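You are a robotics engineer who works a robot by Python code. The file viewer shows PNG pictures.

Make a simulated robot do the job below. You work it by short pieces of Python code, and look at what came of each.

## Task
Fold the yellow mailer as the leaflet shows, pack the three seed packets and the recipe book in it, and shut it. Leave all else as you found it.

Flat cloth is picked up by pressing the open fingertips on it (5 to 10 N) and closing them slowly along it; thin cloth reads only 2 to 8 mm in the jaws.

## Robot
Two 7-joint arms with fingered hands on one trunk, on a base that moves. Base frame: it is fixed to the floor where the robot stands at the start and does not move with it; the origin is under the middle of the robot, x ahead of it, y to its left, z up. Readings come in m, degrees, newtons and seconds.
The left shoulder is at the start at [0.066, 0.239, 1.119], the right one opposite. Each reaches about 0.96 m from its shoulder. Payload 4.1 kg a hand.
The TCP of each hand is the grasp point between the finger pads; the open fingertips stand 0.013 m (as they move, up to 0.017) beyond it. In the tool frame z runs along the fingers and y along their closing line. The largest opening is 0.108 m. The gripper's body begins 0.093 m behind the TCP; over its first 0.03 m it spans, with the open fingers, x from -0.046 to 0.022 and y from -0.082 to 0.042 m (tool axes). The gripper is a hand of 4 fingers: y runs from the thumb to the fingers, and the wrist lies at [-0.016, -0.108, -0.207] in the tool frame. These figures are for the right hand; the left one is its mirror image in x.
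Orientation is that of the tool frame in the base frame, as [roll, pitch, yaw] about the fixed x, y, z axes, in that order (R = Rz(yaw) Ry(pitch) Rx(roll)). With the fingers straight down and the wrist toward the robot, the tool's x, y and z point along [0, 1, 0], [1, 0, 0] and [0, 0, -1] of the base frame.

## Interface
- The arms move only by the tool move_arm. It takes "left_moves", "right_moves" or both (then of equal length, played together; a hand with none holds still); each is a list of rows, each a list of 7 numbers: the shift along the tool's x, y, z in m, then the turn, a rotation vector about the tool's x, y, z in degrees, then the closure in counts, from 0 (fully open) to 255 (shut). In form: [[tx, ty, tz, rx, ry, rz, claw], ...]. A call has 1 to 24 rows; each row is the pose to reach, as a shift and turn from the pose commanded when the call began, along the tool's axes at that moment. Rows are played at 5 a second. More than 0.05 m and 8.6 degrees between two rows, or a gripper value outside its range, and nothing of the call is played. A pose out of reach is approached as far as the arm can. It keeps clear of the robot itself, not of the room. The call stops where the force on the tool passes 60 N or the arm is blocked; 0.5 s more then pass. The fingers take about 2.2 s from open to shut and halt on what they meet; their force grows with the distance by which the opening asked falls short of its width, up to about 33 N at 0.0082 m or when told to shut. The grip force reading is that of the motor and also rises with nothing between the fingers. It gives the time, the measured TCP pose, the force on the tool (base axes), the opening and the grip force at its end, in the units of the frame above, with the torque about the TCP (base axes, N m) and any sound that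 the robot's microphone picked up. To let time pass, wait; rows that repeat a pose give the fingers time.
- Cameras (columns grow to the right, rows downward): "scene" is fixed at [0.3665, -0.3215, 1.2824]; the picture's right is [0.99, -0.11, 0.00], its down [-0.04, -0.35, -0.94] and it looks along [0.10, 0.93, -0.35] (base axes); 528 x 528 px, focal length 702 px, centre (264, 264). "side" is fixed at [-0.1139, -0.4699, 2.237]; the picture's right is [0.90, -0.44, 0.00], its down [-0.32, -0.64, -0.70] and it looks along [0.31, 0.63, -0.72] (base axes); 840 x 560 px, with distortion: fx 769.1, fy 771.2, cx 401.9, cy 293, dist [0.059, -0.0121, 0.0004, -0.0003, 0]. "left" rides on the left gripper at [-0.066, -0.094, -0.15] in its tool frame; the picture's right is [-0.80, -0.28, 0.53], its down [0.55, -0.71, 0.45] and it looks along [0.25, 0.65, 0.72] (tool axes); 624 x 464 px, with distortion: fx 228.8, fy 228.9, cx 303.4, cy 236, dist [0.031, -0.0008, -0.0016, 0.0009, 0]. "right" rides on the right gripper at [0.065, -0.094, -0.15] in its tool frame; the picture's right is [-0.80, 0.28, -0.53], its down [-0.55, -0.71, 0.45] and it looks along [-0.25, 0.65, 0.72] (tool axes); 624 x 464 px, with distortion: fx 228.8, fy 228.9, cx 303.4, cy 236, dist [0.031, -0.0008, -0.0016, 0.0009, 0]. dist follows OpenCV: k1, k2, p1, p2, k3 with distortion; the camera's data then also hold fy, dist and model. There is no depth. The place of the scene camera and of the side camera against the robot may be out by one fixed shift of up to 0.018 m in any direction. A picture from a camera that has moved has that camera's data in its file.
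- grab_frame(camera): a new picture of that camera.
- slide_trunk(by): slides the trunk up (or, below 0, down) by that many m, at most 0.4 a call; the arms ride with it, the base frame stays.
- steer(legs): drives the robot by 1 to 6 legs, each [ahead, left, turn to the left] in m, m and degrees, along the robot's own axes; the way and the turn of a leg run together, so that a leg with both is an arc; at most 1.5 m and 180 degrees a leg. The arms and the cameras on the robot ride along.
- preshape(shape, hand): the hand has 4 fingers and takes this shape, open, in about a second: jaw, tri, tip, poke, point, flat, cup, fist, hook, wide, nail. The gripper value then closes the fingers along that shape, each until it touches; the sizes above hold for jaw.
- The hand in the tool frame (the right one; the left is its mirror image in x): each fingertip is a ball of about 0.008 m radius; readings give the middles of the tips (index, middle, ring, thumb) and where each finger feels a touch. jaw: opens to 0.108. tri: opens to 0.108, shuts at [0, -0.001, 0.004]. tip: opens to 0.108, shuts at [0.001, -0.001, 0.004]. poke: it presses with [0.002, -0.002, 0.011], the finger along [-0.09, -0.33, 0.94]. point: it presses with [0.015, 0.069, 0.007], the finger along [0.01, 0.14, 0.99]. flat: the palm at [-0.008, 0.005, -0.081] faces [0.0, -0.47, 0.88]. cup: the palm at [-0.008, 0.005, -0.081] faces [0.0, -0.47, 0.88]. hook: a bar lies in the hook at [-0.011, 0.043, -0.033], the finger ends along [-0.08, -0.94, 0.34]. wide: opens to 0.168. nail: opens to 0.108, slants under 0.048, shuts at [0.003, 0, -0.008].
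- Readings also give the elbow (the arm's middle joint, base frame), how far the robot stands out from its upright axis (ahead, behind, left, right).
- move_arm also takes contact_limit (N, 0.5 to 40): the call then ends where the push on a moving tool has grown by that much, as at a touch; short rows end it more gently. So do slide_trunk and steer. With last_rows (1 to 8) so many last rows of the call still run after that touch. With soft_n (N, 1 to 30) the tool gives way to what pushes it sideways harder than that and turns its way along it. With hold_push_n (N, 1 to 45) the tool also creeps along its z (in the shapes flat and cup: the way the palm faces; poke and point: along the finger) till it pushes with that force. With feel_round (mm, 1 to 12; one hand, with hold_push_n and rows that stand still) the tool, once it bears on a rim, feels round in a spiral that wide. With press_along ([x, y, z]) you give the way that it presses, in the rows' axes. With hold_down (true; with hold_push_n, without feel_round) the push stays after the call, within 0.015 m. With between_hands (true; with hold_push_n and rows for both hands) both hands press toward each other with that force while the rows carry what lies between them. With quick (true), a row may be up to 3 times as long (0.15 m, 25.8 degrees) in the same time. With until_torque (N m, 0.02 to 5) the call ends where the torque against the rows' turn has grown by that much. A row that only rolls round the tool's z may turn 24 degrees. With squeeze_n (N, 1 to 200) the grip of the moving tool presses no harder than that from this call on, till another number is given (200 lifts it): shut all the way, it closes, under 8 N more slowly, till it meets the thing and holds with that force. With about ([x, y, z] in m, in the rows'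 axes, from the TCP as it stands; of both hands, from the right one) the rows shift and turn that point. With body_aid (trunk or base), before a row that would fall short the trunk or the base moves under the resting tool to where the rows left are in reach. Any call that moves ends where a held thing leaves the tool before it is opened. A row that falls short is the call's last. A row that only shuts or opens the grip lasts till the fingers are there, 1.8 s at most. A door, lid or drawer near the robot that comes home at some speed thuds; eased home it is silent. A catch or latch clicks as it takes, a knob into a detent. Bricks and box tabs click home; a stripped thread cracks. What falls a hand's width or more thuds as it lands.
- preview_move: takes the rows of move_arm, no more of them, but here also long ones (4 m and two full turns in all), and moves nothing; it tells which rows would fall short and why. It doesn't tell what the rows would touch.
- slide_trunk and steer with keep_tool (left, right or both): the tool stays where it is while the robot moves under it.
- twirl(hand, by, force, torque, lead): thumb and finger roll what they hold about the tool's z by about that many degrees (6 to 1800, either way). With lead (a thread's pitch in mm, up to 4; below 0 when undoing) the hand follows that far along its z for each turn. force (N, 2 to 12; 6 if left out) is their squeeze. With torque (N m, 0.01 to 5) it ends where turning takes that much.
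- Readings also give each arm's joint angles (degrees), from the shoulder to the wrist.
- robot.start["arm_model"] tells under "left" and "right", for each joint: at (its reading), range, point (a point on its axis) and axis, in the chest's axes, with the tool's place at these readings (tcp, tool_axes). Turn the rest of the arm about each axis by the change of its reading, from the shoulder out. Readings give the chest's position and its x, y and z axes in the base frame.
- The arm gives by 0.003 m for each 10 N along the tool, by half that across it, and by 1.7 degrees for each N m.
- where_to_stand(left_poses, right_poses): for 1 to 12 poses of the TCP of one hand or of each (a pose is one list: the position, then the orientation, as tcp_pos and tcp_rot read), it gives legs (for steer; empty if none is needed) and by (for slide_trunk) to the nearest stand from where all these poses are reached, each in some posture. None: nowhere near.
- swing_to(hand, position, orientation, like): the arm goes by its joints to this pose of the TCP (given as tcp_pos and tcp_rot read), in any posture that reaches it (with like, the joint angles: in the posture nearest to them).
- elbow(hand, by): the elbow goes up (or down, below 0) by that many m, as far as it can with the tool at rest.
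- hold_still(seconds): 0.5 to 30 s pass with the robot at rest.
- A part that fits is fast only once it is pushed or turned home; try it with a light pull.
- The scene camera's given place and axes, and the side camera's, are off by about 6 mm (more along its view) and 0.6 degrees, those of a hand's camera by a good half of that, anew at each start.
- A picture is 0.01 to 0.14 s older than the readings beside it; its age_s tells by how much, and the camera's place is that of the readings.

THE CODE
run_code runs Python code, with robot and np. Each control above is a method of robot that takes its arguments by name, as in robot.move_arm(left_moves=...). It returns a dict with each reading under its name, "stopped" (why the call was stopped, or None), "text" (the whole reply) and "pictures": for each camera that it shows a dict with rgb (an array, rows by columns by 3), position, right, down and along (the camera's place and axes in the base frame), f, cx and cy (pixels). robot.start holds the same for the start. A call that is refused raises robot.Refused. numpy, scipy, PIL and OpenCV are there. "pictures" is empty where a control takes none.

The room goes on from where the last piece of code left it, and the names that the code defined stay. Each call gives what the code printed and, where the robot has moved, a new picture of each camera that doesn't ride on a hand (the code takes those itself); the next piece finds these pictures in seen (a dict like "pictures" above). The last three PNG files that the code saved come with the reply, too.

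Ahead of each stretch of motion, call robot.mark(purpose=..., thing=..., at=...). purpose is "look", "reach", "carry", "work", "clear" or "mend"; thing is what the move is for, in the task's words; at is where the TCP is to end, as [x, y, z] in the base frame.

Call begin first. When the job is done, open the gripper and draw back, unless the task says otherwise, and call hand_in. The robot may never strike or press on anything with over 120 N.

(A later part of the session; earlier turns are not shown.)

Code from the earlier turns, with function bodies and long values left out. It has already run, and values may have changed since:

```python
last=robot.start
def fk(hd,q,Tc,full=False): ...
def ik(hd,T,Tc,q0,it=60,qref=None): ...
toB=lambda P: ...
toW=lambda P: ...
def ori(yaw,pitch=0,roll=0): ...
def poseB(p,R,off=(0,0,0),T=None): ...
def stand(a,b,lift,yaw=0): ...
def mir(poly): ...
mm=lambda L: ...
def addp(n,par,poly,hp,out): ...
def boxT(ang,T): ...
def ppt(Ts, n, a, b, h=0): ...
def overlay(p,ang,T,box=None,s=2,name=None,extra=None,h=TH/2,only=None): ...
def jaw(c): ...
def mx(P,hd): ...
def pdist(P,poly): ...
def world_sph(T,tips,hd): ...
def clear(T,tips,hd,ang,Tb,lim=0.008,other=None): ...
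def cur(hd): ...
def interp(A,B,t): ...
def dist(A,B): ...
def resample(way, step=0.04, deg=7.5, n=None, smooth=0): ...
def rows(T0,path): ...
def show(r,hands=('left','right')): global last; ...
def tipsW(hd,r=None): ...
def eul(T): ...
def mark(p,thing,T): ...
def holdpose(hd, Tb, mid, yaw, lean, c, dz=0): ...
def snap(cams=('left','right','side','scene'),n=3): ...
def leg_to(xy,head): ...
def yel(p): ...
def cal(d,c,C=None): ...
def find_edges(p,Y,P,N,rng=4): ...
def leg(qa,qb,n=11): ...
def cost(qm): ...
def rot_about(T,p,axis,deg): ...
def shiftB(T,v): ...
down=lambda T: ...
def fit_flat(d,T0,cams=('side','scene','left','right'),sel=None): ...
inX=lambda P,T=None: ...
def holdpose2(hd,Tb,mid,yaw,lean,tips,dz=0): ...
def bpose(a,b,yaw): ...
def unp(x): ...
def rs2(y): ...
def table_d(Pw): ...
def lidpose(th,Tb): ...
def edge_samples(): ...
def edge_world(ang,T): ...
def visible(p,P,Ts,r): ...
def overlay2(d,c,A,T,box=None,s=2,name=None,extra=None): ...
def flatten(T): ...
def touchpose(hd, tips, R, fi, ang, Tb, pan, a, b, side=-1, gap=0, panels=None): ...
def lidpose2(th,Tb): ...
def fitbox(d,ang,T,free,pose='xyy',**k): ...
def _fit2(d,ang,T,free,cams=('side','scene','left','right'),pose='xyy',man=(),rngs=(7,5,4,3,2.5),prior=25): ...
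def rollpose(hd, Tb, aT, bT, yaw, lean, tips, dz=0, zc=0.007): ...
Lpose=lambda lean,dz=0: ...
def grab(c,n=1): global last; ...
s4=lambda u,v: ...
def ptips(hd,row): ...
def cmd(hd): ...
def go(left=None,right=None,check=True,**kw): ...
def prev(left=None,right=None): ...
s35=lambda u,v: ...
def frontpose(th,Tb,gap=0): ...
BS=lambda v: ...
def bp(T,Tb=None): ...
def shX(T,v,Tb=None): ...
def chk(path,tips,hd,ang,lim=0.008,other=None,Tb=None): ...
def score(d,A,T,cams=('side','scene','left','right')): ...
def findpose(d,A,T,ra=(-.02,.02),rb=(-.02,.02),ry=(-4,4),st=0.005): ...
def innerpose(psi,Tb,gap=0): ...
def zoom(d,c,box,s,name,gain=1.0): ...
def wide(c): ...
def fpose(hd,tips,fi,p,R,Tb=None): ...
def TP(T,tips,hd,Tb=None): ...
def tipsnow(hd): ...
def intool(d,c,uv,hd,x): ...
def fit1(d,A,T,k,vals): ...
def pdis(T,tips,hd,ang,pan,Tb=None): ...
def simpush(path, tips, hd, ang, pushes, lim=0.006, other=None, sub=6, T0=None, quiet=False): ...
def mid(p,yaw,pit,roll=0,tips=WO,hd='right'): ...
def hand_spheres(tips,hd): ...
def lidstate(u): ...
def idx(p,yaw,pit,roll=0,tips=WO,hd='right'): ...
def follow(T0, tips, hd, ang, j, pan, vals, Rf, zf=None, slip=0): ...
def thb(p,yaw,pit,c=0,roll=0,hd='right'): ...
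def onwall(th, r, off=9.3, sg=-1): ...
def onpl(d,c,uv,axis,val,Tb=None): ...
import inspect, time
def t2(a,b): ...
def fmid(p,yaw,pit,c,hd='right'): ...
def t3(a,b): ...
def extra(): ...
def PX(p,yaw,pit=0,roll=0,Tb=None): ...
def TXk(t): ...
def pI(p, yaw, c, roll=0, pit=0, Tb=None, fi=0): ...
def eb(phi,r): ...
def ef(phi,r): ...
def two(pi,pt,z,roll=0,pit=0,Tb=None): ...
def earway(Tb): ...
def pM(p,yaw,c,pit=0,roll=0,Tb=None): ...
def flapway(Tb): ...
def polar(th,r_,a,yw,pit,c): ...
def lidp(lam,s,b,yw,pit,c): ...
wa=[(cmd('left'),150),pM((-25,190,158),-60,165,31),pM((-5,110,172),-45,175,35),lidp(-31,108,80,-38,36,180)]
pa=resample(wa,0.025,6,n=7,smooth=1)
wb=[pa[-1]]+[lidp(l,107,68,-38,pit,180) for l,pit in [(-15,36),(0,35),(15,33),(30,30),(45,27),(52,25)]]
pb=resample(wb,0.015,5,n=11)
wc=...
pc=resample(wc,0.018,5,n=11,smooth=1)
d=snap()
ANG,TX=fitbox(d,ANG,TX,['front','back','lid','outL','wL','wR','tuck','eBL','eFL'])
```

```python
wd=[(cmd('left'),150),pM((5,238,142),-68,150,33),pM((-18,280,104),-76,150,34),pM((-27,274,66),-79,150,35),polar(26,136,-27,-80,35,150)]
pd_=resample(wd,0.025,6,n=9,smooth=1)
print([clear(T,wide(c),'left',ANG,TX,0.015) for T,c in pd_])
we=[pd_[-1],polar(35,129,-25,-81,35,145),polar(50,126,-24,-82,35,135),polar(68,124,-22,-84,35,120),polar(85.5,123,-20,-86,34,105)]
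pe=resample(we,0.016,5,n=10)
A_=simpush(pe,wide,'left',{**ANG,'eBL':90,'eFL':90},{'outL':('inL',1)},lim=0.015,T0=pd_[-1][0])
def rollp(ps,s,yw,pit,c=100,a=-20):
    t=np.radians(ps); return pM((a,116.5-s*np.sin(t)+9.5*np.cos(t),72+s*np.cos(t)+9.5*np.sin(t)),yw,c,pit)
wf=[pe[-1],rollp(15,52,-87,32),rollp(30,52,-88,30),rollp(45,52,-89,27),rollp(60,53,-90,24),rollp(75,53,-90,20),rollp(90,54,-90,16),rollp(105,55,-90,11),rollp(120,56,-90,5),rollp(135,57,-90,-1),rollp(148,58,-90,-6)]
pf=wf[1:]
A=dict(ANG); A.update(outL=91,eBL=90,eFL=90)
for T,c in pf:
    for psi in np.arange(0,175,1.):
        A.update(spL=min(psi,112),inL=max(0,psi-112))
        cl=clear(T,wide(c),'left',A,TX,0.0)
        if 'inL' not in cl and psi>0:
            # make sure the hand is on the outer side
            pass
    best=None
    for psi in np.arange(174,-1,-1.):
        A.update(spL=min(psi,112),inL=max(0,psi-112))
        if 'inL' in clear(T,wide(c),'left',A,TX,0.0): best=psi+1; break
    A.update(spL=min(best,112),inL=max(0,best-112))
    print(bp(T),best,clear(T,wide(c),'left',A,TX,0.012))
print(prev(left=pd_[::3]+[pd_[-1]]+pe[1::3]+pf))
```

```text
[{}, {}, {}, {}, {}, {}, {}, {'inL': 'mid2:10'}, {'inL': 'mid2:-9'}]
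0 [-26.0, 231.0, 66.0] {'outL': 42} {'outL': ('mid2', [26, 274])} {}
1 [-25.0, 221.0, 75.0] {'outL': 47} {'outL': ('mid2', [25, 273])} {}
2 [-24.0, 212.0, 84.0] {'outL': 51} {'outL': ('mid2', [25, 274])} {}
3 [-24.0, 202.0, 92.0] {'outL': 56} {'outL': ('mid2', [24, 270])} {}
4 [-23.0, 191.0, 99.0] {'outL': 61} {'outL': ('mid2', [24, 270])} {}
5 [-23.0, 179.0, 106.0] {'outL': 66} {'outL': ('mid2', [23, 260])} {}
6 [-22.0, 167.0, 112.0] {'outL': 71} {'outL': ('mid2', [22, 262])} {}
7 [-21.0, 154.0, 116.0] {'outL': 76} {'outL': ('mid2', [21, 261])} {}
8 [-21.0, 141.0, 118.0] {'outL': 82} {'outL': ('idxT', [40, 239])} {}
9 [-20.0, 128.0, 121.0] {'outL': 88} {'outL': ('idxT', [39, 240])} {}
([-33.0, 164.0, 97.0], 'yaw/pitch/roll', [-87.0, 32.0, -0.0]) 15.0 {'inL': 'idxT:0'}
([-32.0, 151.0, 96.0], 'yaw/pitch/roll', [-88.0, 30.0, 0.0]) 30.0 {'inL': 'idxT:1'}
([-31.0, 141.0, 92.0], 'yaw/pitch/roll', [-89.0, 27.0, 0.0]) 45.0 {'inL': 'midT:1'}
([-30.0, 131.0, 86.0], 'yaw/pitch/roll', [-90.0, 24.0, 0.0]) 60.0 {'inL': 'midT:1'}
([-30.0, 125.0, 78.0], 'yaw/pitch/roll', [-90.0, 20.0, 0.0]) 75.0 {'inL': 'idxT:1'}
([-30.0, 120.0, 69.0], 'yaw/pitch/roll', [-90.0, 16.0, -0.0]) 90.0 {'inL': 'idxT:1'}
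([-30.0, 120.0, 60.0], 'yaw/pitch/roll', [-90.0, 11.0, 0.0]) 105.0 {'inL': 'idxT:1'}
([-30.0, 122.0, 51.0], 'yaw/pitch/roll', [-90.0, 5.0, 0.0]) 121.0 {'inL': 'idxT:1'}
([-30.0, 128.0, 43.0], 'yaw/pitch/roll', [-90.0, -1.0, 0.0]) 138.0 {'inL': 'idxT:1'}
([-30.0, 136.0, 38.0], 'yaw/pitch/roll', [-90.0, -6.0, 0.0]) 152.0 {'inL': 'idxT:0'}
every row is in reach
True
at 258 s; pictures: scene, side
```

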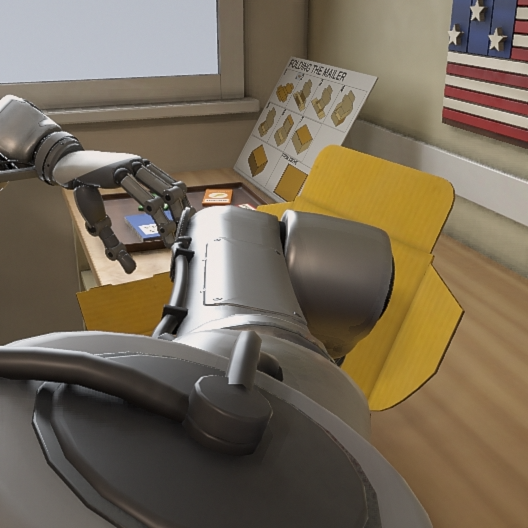

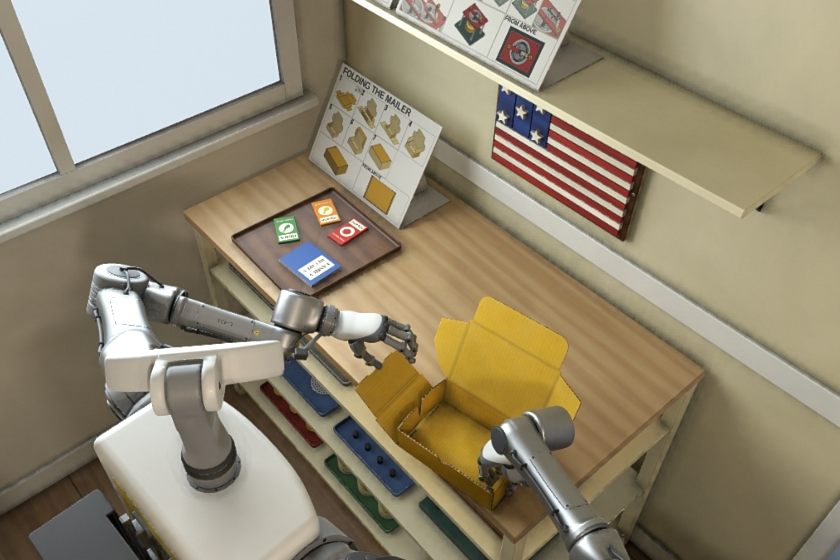

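```python
wd=[(cmd('left'),150),pM((5,238,142),-67,150,35),pM((-20,282,102),-74,145,38),pM((-30,278,58),-77,140,41),polar(19,139,-28,-78,42,140)]
pd_=resample(wd,0.025,6,n=10,smooth=1)
print([clear(T,wide(c),'left',ANG,TX,0.02) for T,c in pd_])
we=[pd_[-1],polar(33,129,-25,-80,40,140),polar(50,126,-24,-82,38,132),polar(68,124,-22,-84,36,120),polar(85.5,123,-20,-86,34,105)]
pe=resample(we,0.016,5,n=11)
mark('reach','left side flap: under its far edge',pd_[-1][0])
r=go(left=pd_)
mark('work','left side wall: fold it up',pe[-1][0])
r=go(left=pe,contact_limit=6)
extra(); print(bp(cur('left')))
time.sleep(0.8); d=snap()
ANG.update(outL=88,eBL=88,eFL=88,spL=3)
ANG,TX=fitbox(d,ANG,TX,['front','back','lid','outL','spL','eBL','eFL'])
for c in ['left','side']:
    overlay2(d,c,ANG,TX,box=None if c=='left' else (300,260,620,540),s=2 if c=='left' else 4,name=f'o_{c}.png')
overlay2(d,'right',ANG,TX,box=(220,0,600,380),s=3,name='o_right.png')
```

```text
[{'inL': 'th3:15'}, {}, {}, {}, {}, {}, {}, {}, {}, {'inL': 'mid2:9'}]
t 260.8 stopped: None {'right_still pressing with': 18, "left joints allow a turn about the tool's z of": [360.0, -160.0], 'stops so far': '1, the hardest at 62 N'}
  left B [-188.1  166.9   14.3] F [-0.9  0.8  0.3] M [ 0. -0. -0.] w 0.0744 g 0.0 q [ 24  73 -74  97  14  44  32] elb [-0.5  0.5  0.3] {}
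  right B [-119.4 -225.2   13.8] F [-0.9 -1.6 17. ] M [ 0.1  0.1 -0.1] w 0.013 g 24.7 q [ 56  46 -69 108  81 -66 -38] elb [-0.3 -0.6  0.3] {'right_touch': [[0.0094, 0.009, 0.0035], [-0.009, 0.0065, 0.0052], [-0.0266, 0.0033, 0.0007], [0.0013, -0.0027, -0.0001]]}
t 266.7 stopped: None {'right_still pressing with': 18, "left joints allow a turn about the tool's z of": [360.0, -170.0], 'stops so far': '1, the hardest at 62 N'}
  left B [-161.2   64.1   91.3] F [-0.3 -0.1  0.4] M [-0.  -0.  -0.1] w 0.099 g 0.1 q [ 44  72 -83 108   3  28  51] elb [-0.4  0.5  0.3] {'left_touch': [[-0.0125, 0.065, 0.0095], None, None, None]}
  right B [-119.4 -225.1   13.7] F [-1.6 -1.4 17.3] M [ 0.1  0.  -0.1] w 0.013 g 25.4 q [ 56  46 -69 108  81 -66 -38] elb [-0.3 -0.6  0.3] {'right_touch': [[0.009, 0.0092, 0.003], [-0.008, 0.0067, 0.0041], [-0.0268, 0.0026, 0.0003], [0.0012, -0.0036, -0.0006]]}
['t: 266.7', 'stops so far: 1, the hardest at 62 N']
([-33.0, 178.0, 91.0], 'yaw/pitch/roll', [-86.0, 34.0, 0.0])
box [-106.3 -108.4    0. ] rpy [0.  0.  7.2] {'front': (85.0, 101), 'back': (86.8, 0), 'lid': (-24.3, 0), 'outL': (87.3, 28), 'spL': (10.8, 5), 'eBL': (89.2, 56), 'eFL': (90.4, 58)} res 0.45
at 267 s; pictures: scene, side, o_left.png, o_side.png, o_right.png
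```

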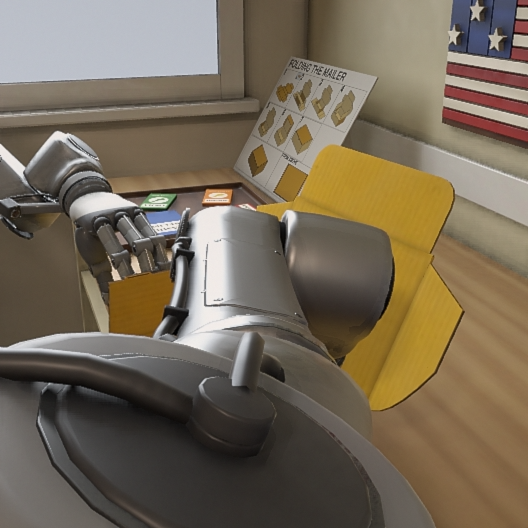

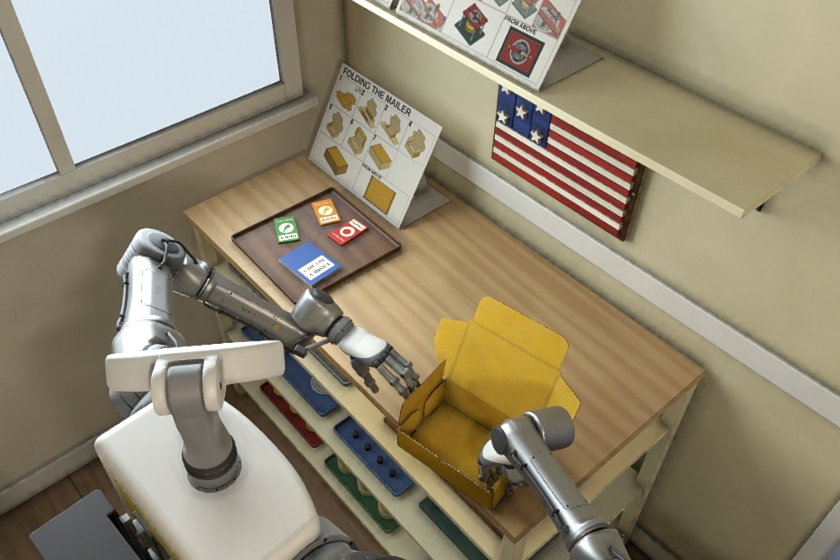

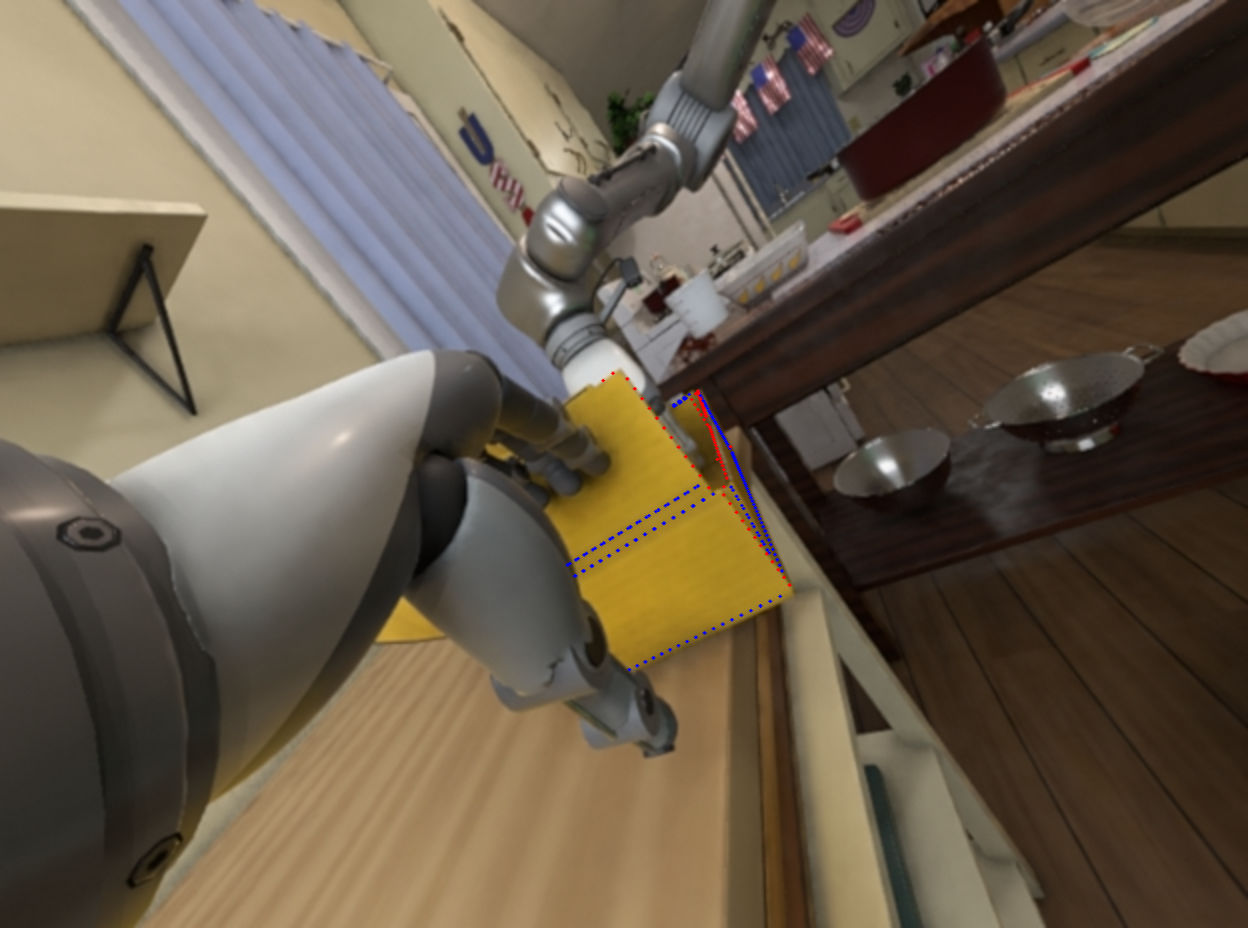

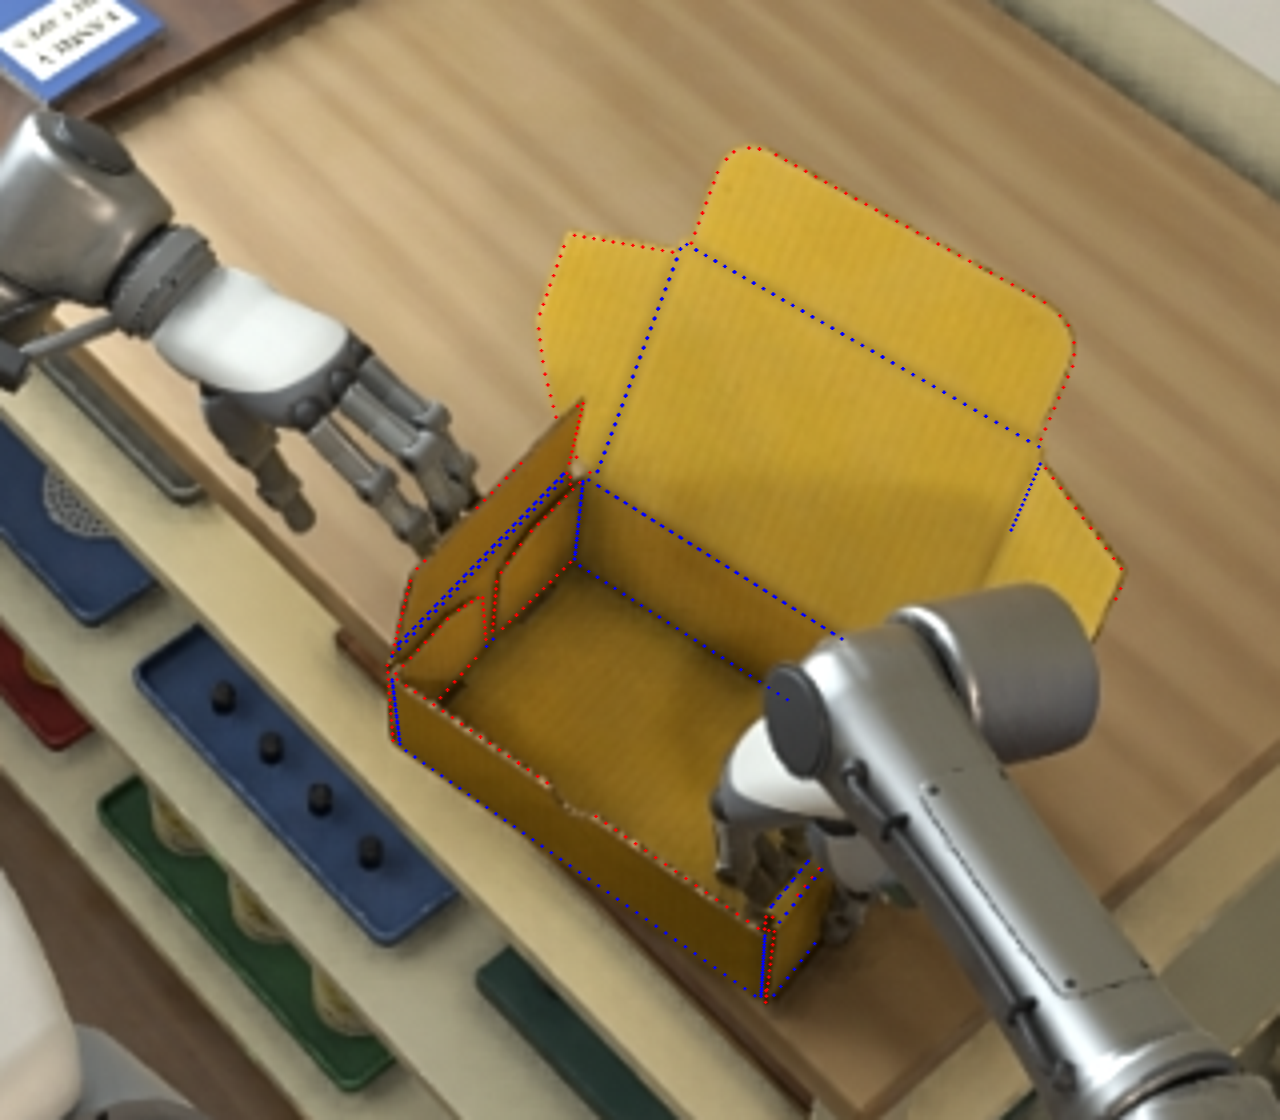

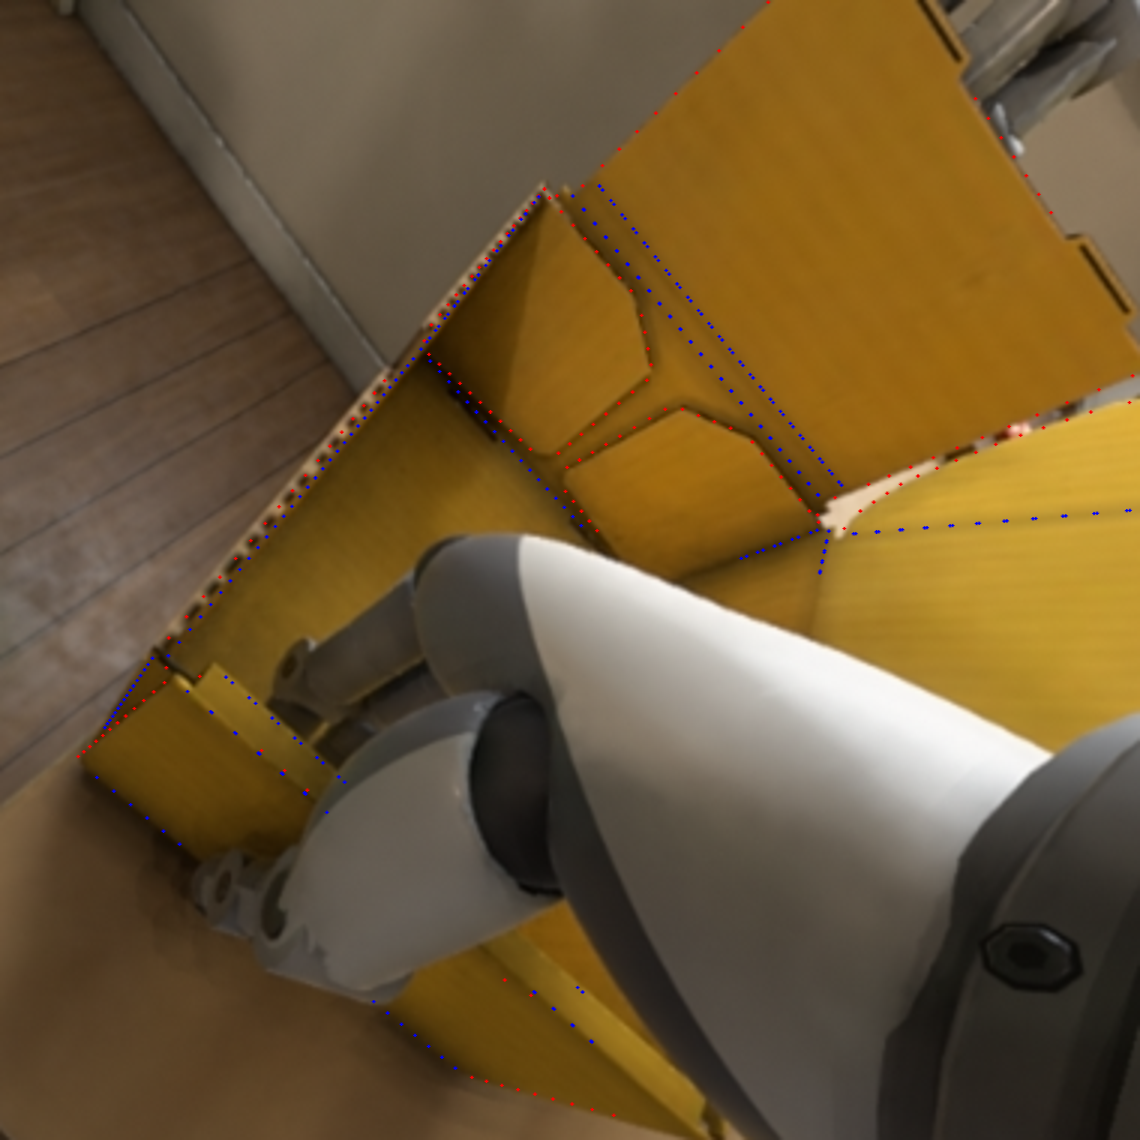

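```python
pf=[rollp(10,52,-87,33,108),rollp(20,52,-87,32,113),rollp(32,52,-88,30,122),rollp(45,52,-89,27,134),rollp(60,53,-90,24,147),rollp(75,53,-90,20,157),rollp(90,54,-90,16,163)]
A=dict(ANG); A.update(outL=91,eBL=90,eFL=90)
def chkroll(pf):
  for T,c in pf:
    best=0
    for psi in np.arange(174,-1,-1.):
        A.update(spL=min(psi,112),inL=max(0,psi-112))
        cl=clear(T,wide(c),'left',A,TX,0.0)
        if 'inL' in cl and not cl['inL'].startswith('th'): best=psi+1; break
    A.update(spL=min(best,112),inL=max(0,best-112))
    print(bp(T),best,clear(T,wide(c),'left',A,TX,0.012))
chkroll(pf)
mark('work','left inner wall: roll it over',pf[-1][0])
r=go(left=pf,contact_limit=9)
extra(); print(bp(cur('left')), last['left_fingertips'])
time.sleep(0.8); d=snap()
ANG.update(outL=91,spL=80,inL=10)
ANG,TX=fitbox(d,ANG,TX,['front','back','lid','outL','spL','inL'])
for c in ['left','side']:
    overlay2(d,c,ANG,TX,box=(230,130,430,350) if c=='left' else (300,260,620,540),s=5 if c=='left' else 4,name=f'o_{c}.png')
overlay2(d,'right',ANG,TX,box=(220,0,600,380),s=3,name='o_right.png')
```

```text
([-33.0, 166.0, 97.0], 'yaw/pitch/roll', [-87.0, 33.0, 0.0]) 10.0 {'inL': 'idxT:0'}
([-33.0, 156.0, 98.0], 'yaw/pitch/roll', [-87.0, 32.0, -0.0]) 20.0 {'inL': 'idxT:0'}
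([-32.0, 143.0, 99.0], 'yaw/pitch/roll', [-88.0, 30.0, 0.0]) 32.0 {'inL': 'idxT:1'}
([-31.0, 131.0, 97.0], 'yaw/pitch/roll', [-89.0, 27.0, 0.0]) 45.0 {'inL': 'idxT:1'}
([-30.0, 117.0, 93.0], 'yaw/pitch/roll', [-90.0, 24.0, -0.0]) 60.0 {'inL': 'midT:1'}
([-30.0, 107.0, 85.0], 'yaw/pitch/roll', [-90.0, 20.0, 0.0]) 74.0 {'inL': 'idxT:0'}
([-30.0, 100.0, 75.0], 'yaw/pitch/roll', [-90.0, 16.0, -0.0]) 89.0 {'outL': 'th3:10', 'inL': 'idxT:0'}
t 270.7 stopped: None {'right_still pressing with': 18, "left joints allow a turn about the tool's z of": [280.0, -160.0], 'stops so far': '1, the hardest at 62 N'}
  left B [-147.7  -11.1   73.8] F [0.  1.  1.5] M [-0.1 -0.   0. ] w 0.0607 g 0.0 q [  72   62 -108  108   -7   13   71] elb [-0.3  0.4  0.4] {'left_touch': [None, [0.0108, 0.0373, 0.0136], None, None]}
  right B [-120.2 -224.5   15.5] F [ 1.9  0.  17.6] M [ 0.1  0.1 -0.1] w 0.013 g 24.8 q [ 55  46 -69 108  81 -66 -38] elb [-0.3 -0.6  0.3] {'right_touch': [[0.0092, 0.0089, 0.0031], [-0.0087, 0.0062, 0.0053], [-0.0271, 0.0029, 0.0003], [0.0013, -0.0033, -0.0001]]}
['t: 270.7', 'stops so far: 1, the hardest at 62 N']
([-29.0, 102.0, 74.0], 'yaw/pitch/roll', [-90.0, 16.0, 0.0]) [[-0.0094, 0.0378, 0.0041], [0.0096, 0.0382, 0.004], [0.0272, 0.0394, -0.0001], [0.0032, -0.0383, 0.0027]]
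box [-107.  -108.6    0. ] rpy [0.  0.  7.3] {'front': (85.3, 101), 'back': (86.3, 0), 'lid': (-23.8, 0), 'outL': (88.7, 39), 'spL': (76.0, 5), 'inL': (17.7, 71)} res 0.49
at 271 s; pictures: scene, side, o_left.png, o_side.png, o_right.png
```

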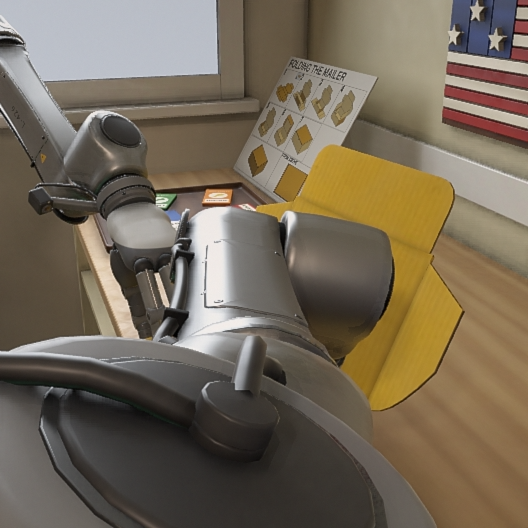

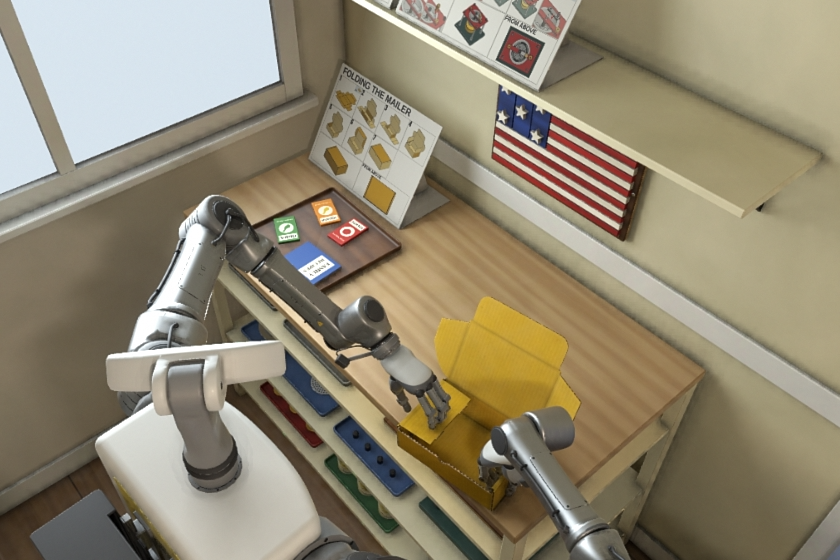

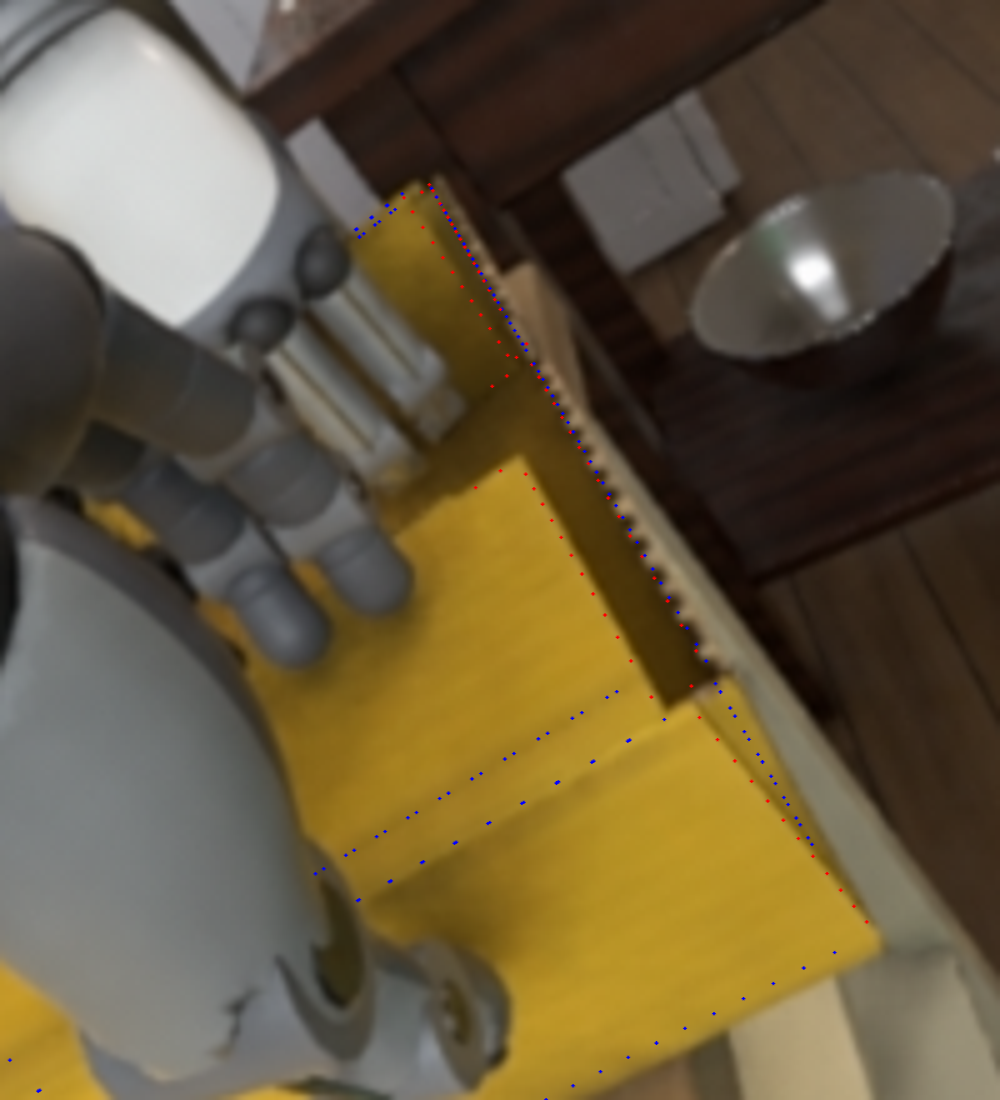

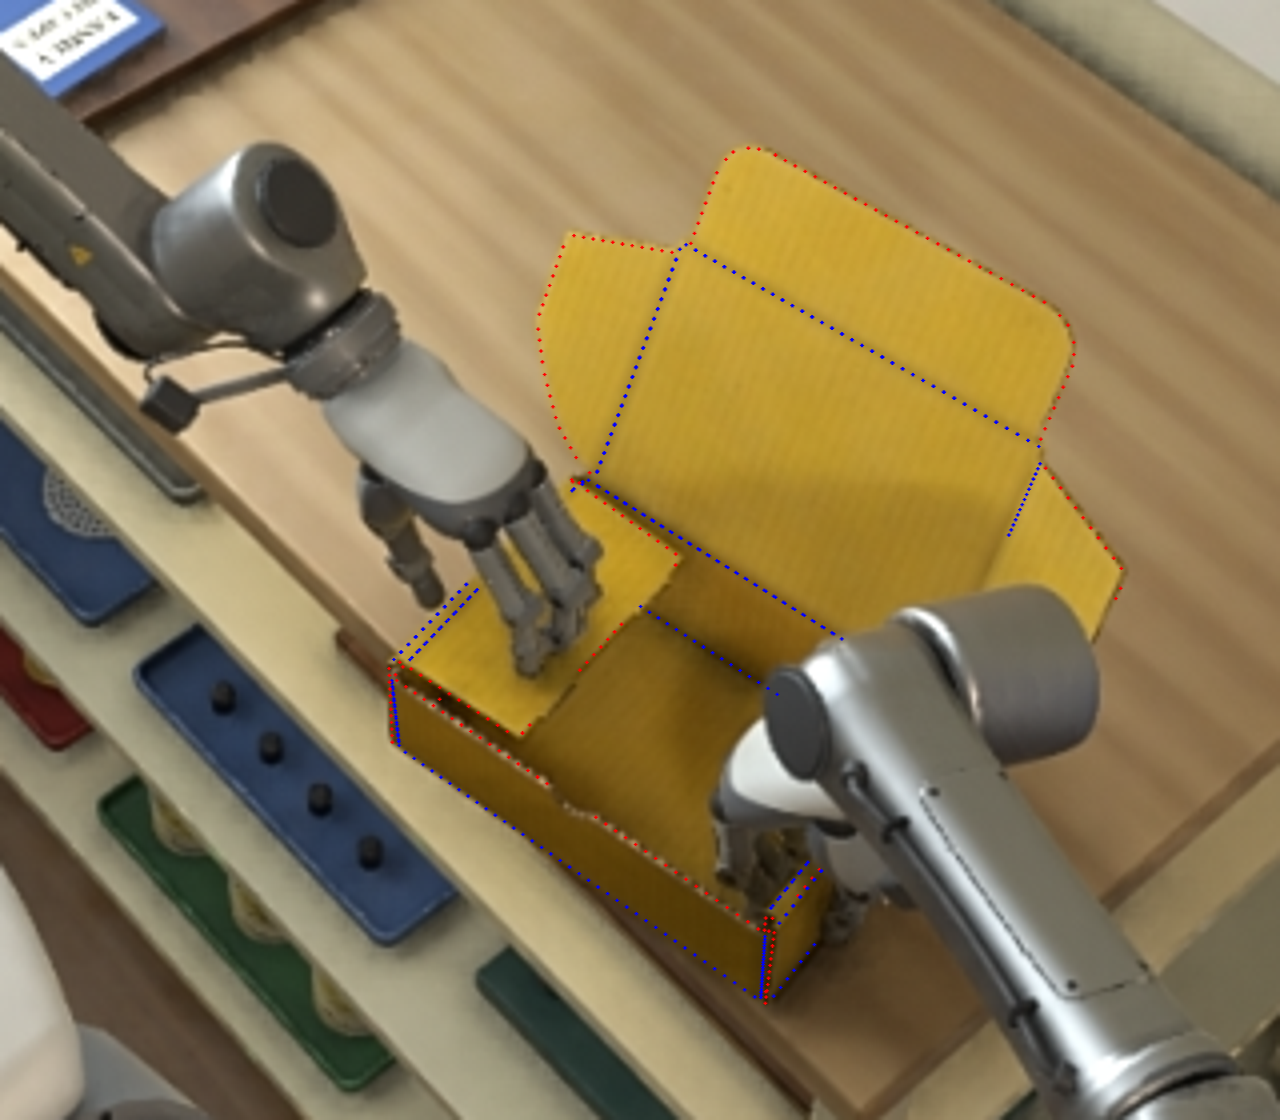

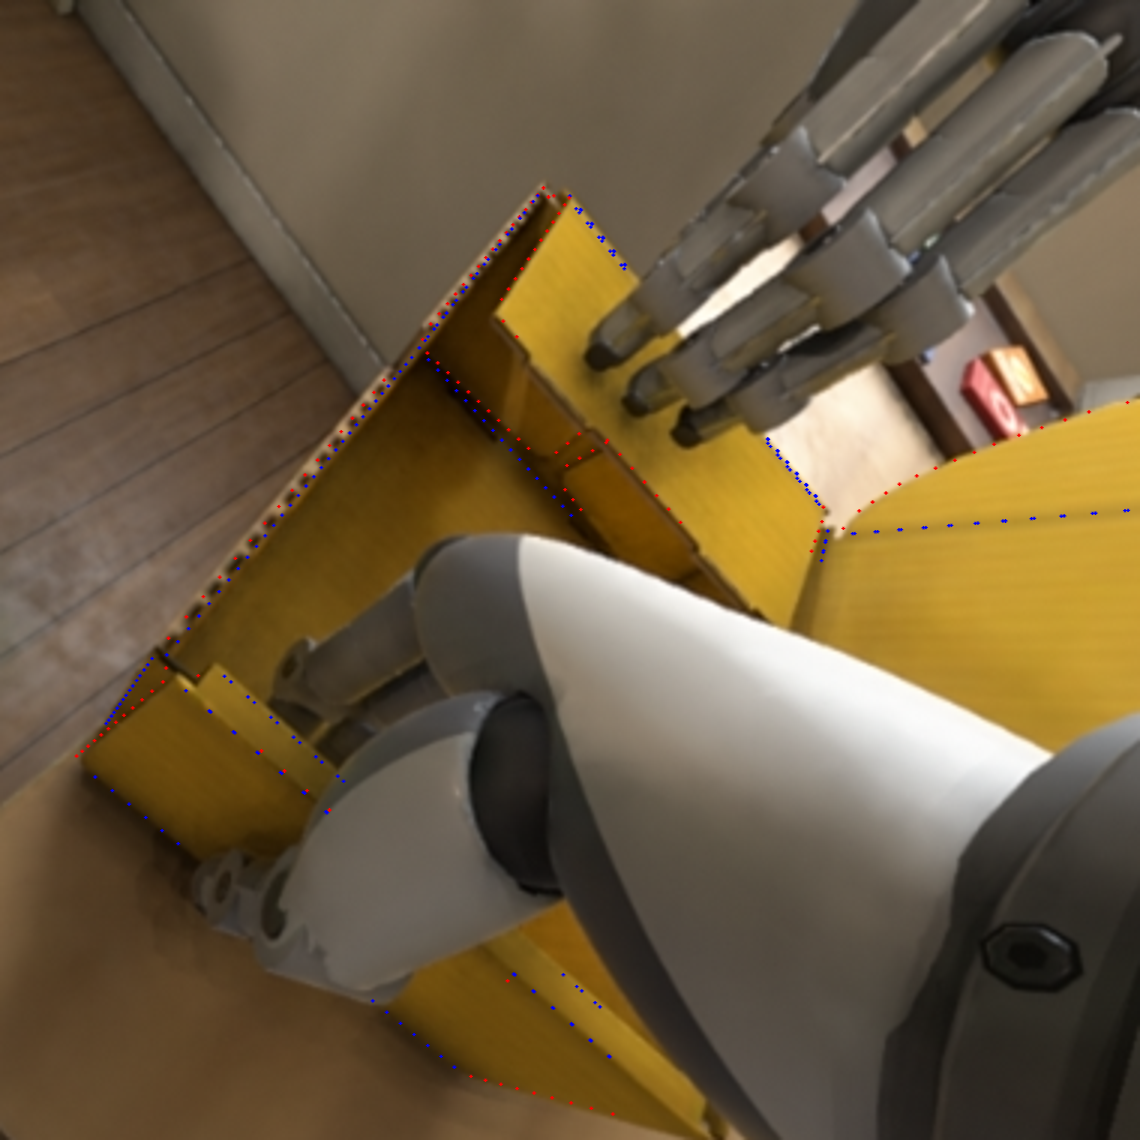

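```python
pg=[rollp(103,55,-90,11,168),rollp(116,56,-90,6,173),rollp(128,57,-90,1,178),rollp(139,59,-90,-4,184),rollp(148,62,-90,-9,190),pM((-20,77,17),-90,193,-13),pM((-20,81,12),-90,197,-15)]
chkroll(pg)
print(prev(left=pg))
mark('work','left inner wall: roll it down',pg[-1][0])
r=go(left=pg,contact_limit=10)
extra(); print(bp(cur('left')), last['left_fingertips'])
time.sleep(0.8); d=snap()
ANG.update(outL=91,spL=108,inL=52)
ANG,TX=fitbox(d,ANG,TX,['front','back','lid','outL','spL','inL'])
for c in ['left']:
    overlay2(d,c,ANG,TX,box=(230,130,430,380) if c=='left' else (300,260,620,540),s=5 if c=='left' else 4,name=f'o_{c}.png')
zoom(d,'right',(330,30,530,230),6,'z2.png')
```

```text
([-30.0, 98.0, 66.0], 'yaw/pitch/roll', [-90.0, 11.0, 0.0]) 102.0 {'eFL': 'th3:9', 'outL': 'th3:7', 'inL': 'idxT:0'}
([-30.0, 97.0, 56.0], 'yaw/pitch/roll', [-90.0, 6.0, 0.0]) 116.0 {'eFL': 'th3:8', 'outL': 'th3:5', 'inL': 'idxT:1'}
([-30.0, 99.0, 48.0], 'yaw/pitch/roll', [-90.0, 1.0, 0.0]) 129.0 {'eFL': 'th3:9', 'outL': 'th3:6', 'inL': 'idxT:0'}
([-30.0, 102.0, 40.0], 'yaw/pitch/roll', [-90.0, -4.0, 0.0]) 142.0 {'eFL': 'th3:9', 'outL': 'th3:7', 'spL': 'th2:10', 'inL': 'idxT:1'}
([-30.0, 104.0, 33.0], 'yaw/pitch/roll', [-90.0, -9.0, -0.0]) 151.0 {'eFL': 'th3:10', 'outL': 'th2:7', 'spL': 'th2:7', 'inL': 'idxT:0'}
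([-30.0, 104.0, 27.0], 'yaw/pitch/roll', [-90.0, -13.0, 0.0]) 156.0 {'base': 'midT:9', 'eFL': 'th2:5', 'outL': 'th2:2', 'spL': 'th2:2', 'inL': 'idxT:1', 'table': 'midT:11'}
([-30.0, 106.0, 23.0], 'yaw/pitch/roll', [-90.0, -15.0, 0.0]) 161.0 {'base': 'midT:4', 'eFL': 'th1:4', 'outL': 'th1:-0', 'spL': 'th1:-0', 'inL': 'idxT:1', 'table': 'midT:6'}
every row is in reach
True
t 273.4 stopped: None {'right_still pressing with': 18, "left joints allow a turn about the tool's z of": [360.0, -150.0], 'stops so far': '1, the hardest at 62 N'}
  left B [-149.9   -6.6   23.2] F [-0.8 -0.2  1.2] M [-0. -0.  0.] w 0.0335 g 1.8 q [ 102   37 -144  105   -1    4   90] elb [-0.2  0.2  0.5] {'left_touch': [[-0.0085, 0.0189, 0.0088], None, [0.0266, 0.0155, 0.0037], [0.0006, -0.0161, 0.0003]]}
  right B [-120.3 -224.8   15.3] F [ 1.3  0.8 17.6] M [ 0.1  0.  -0.1] w 0.013 g 25.1 q [ 55  46 -69 108  81 -66 -38] elb [-0.3 -0.6  0.3] {'right_touch': [[0.0088, 0.0084, 0.0043], [-0.0083, 0.0069, 0.0054], [-0.0278, 0.0024, 0.0003], [0.0003, -0.0037, 0.0003]]}
['t: 273.4', 'stops so far: 1, the hardest at 62 N']
([-30.0, 107.0, 23.0], 'yaw/pitch/roll', [-90.0, -15.0, -0.0]) [[-0.0077, 0.024, 0.0036], [0.01, 0.0247, 0.0032], [0.0269, 0.0214, -0.0001], [0.001, -0.0243, 0.0033]]
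box [-106.4 -107.5    0. ] rpy [0.  0.  7.4] {'front': (85.6, 90), 'back': (86.4, 0), 'lid': (-23.6, 0), 'outL': (85.7, 32), 'spL': (102.2, 4), 'inL': (57.2, 44)} res 0.6
at 273 s; pictures: scene, side, o_left.png, z2.png
```

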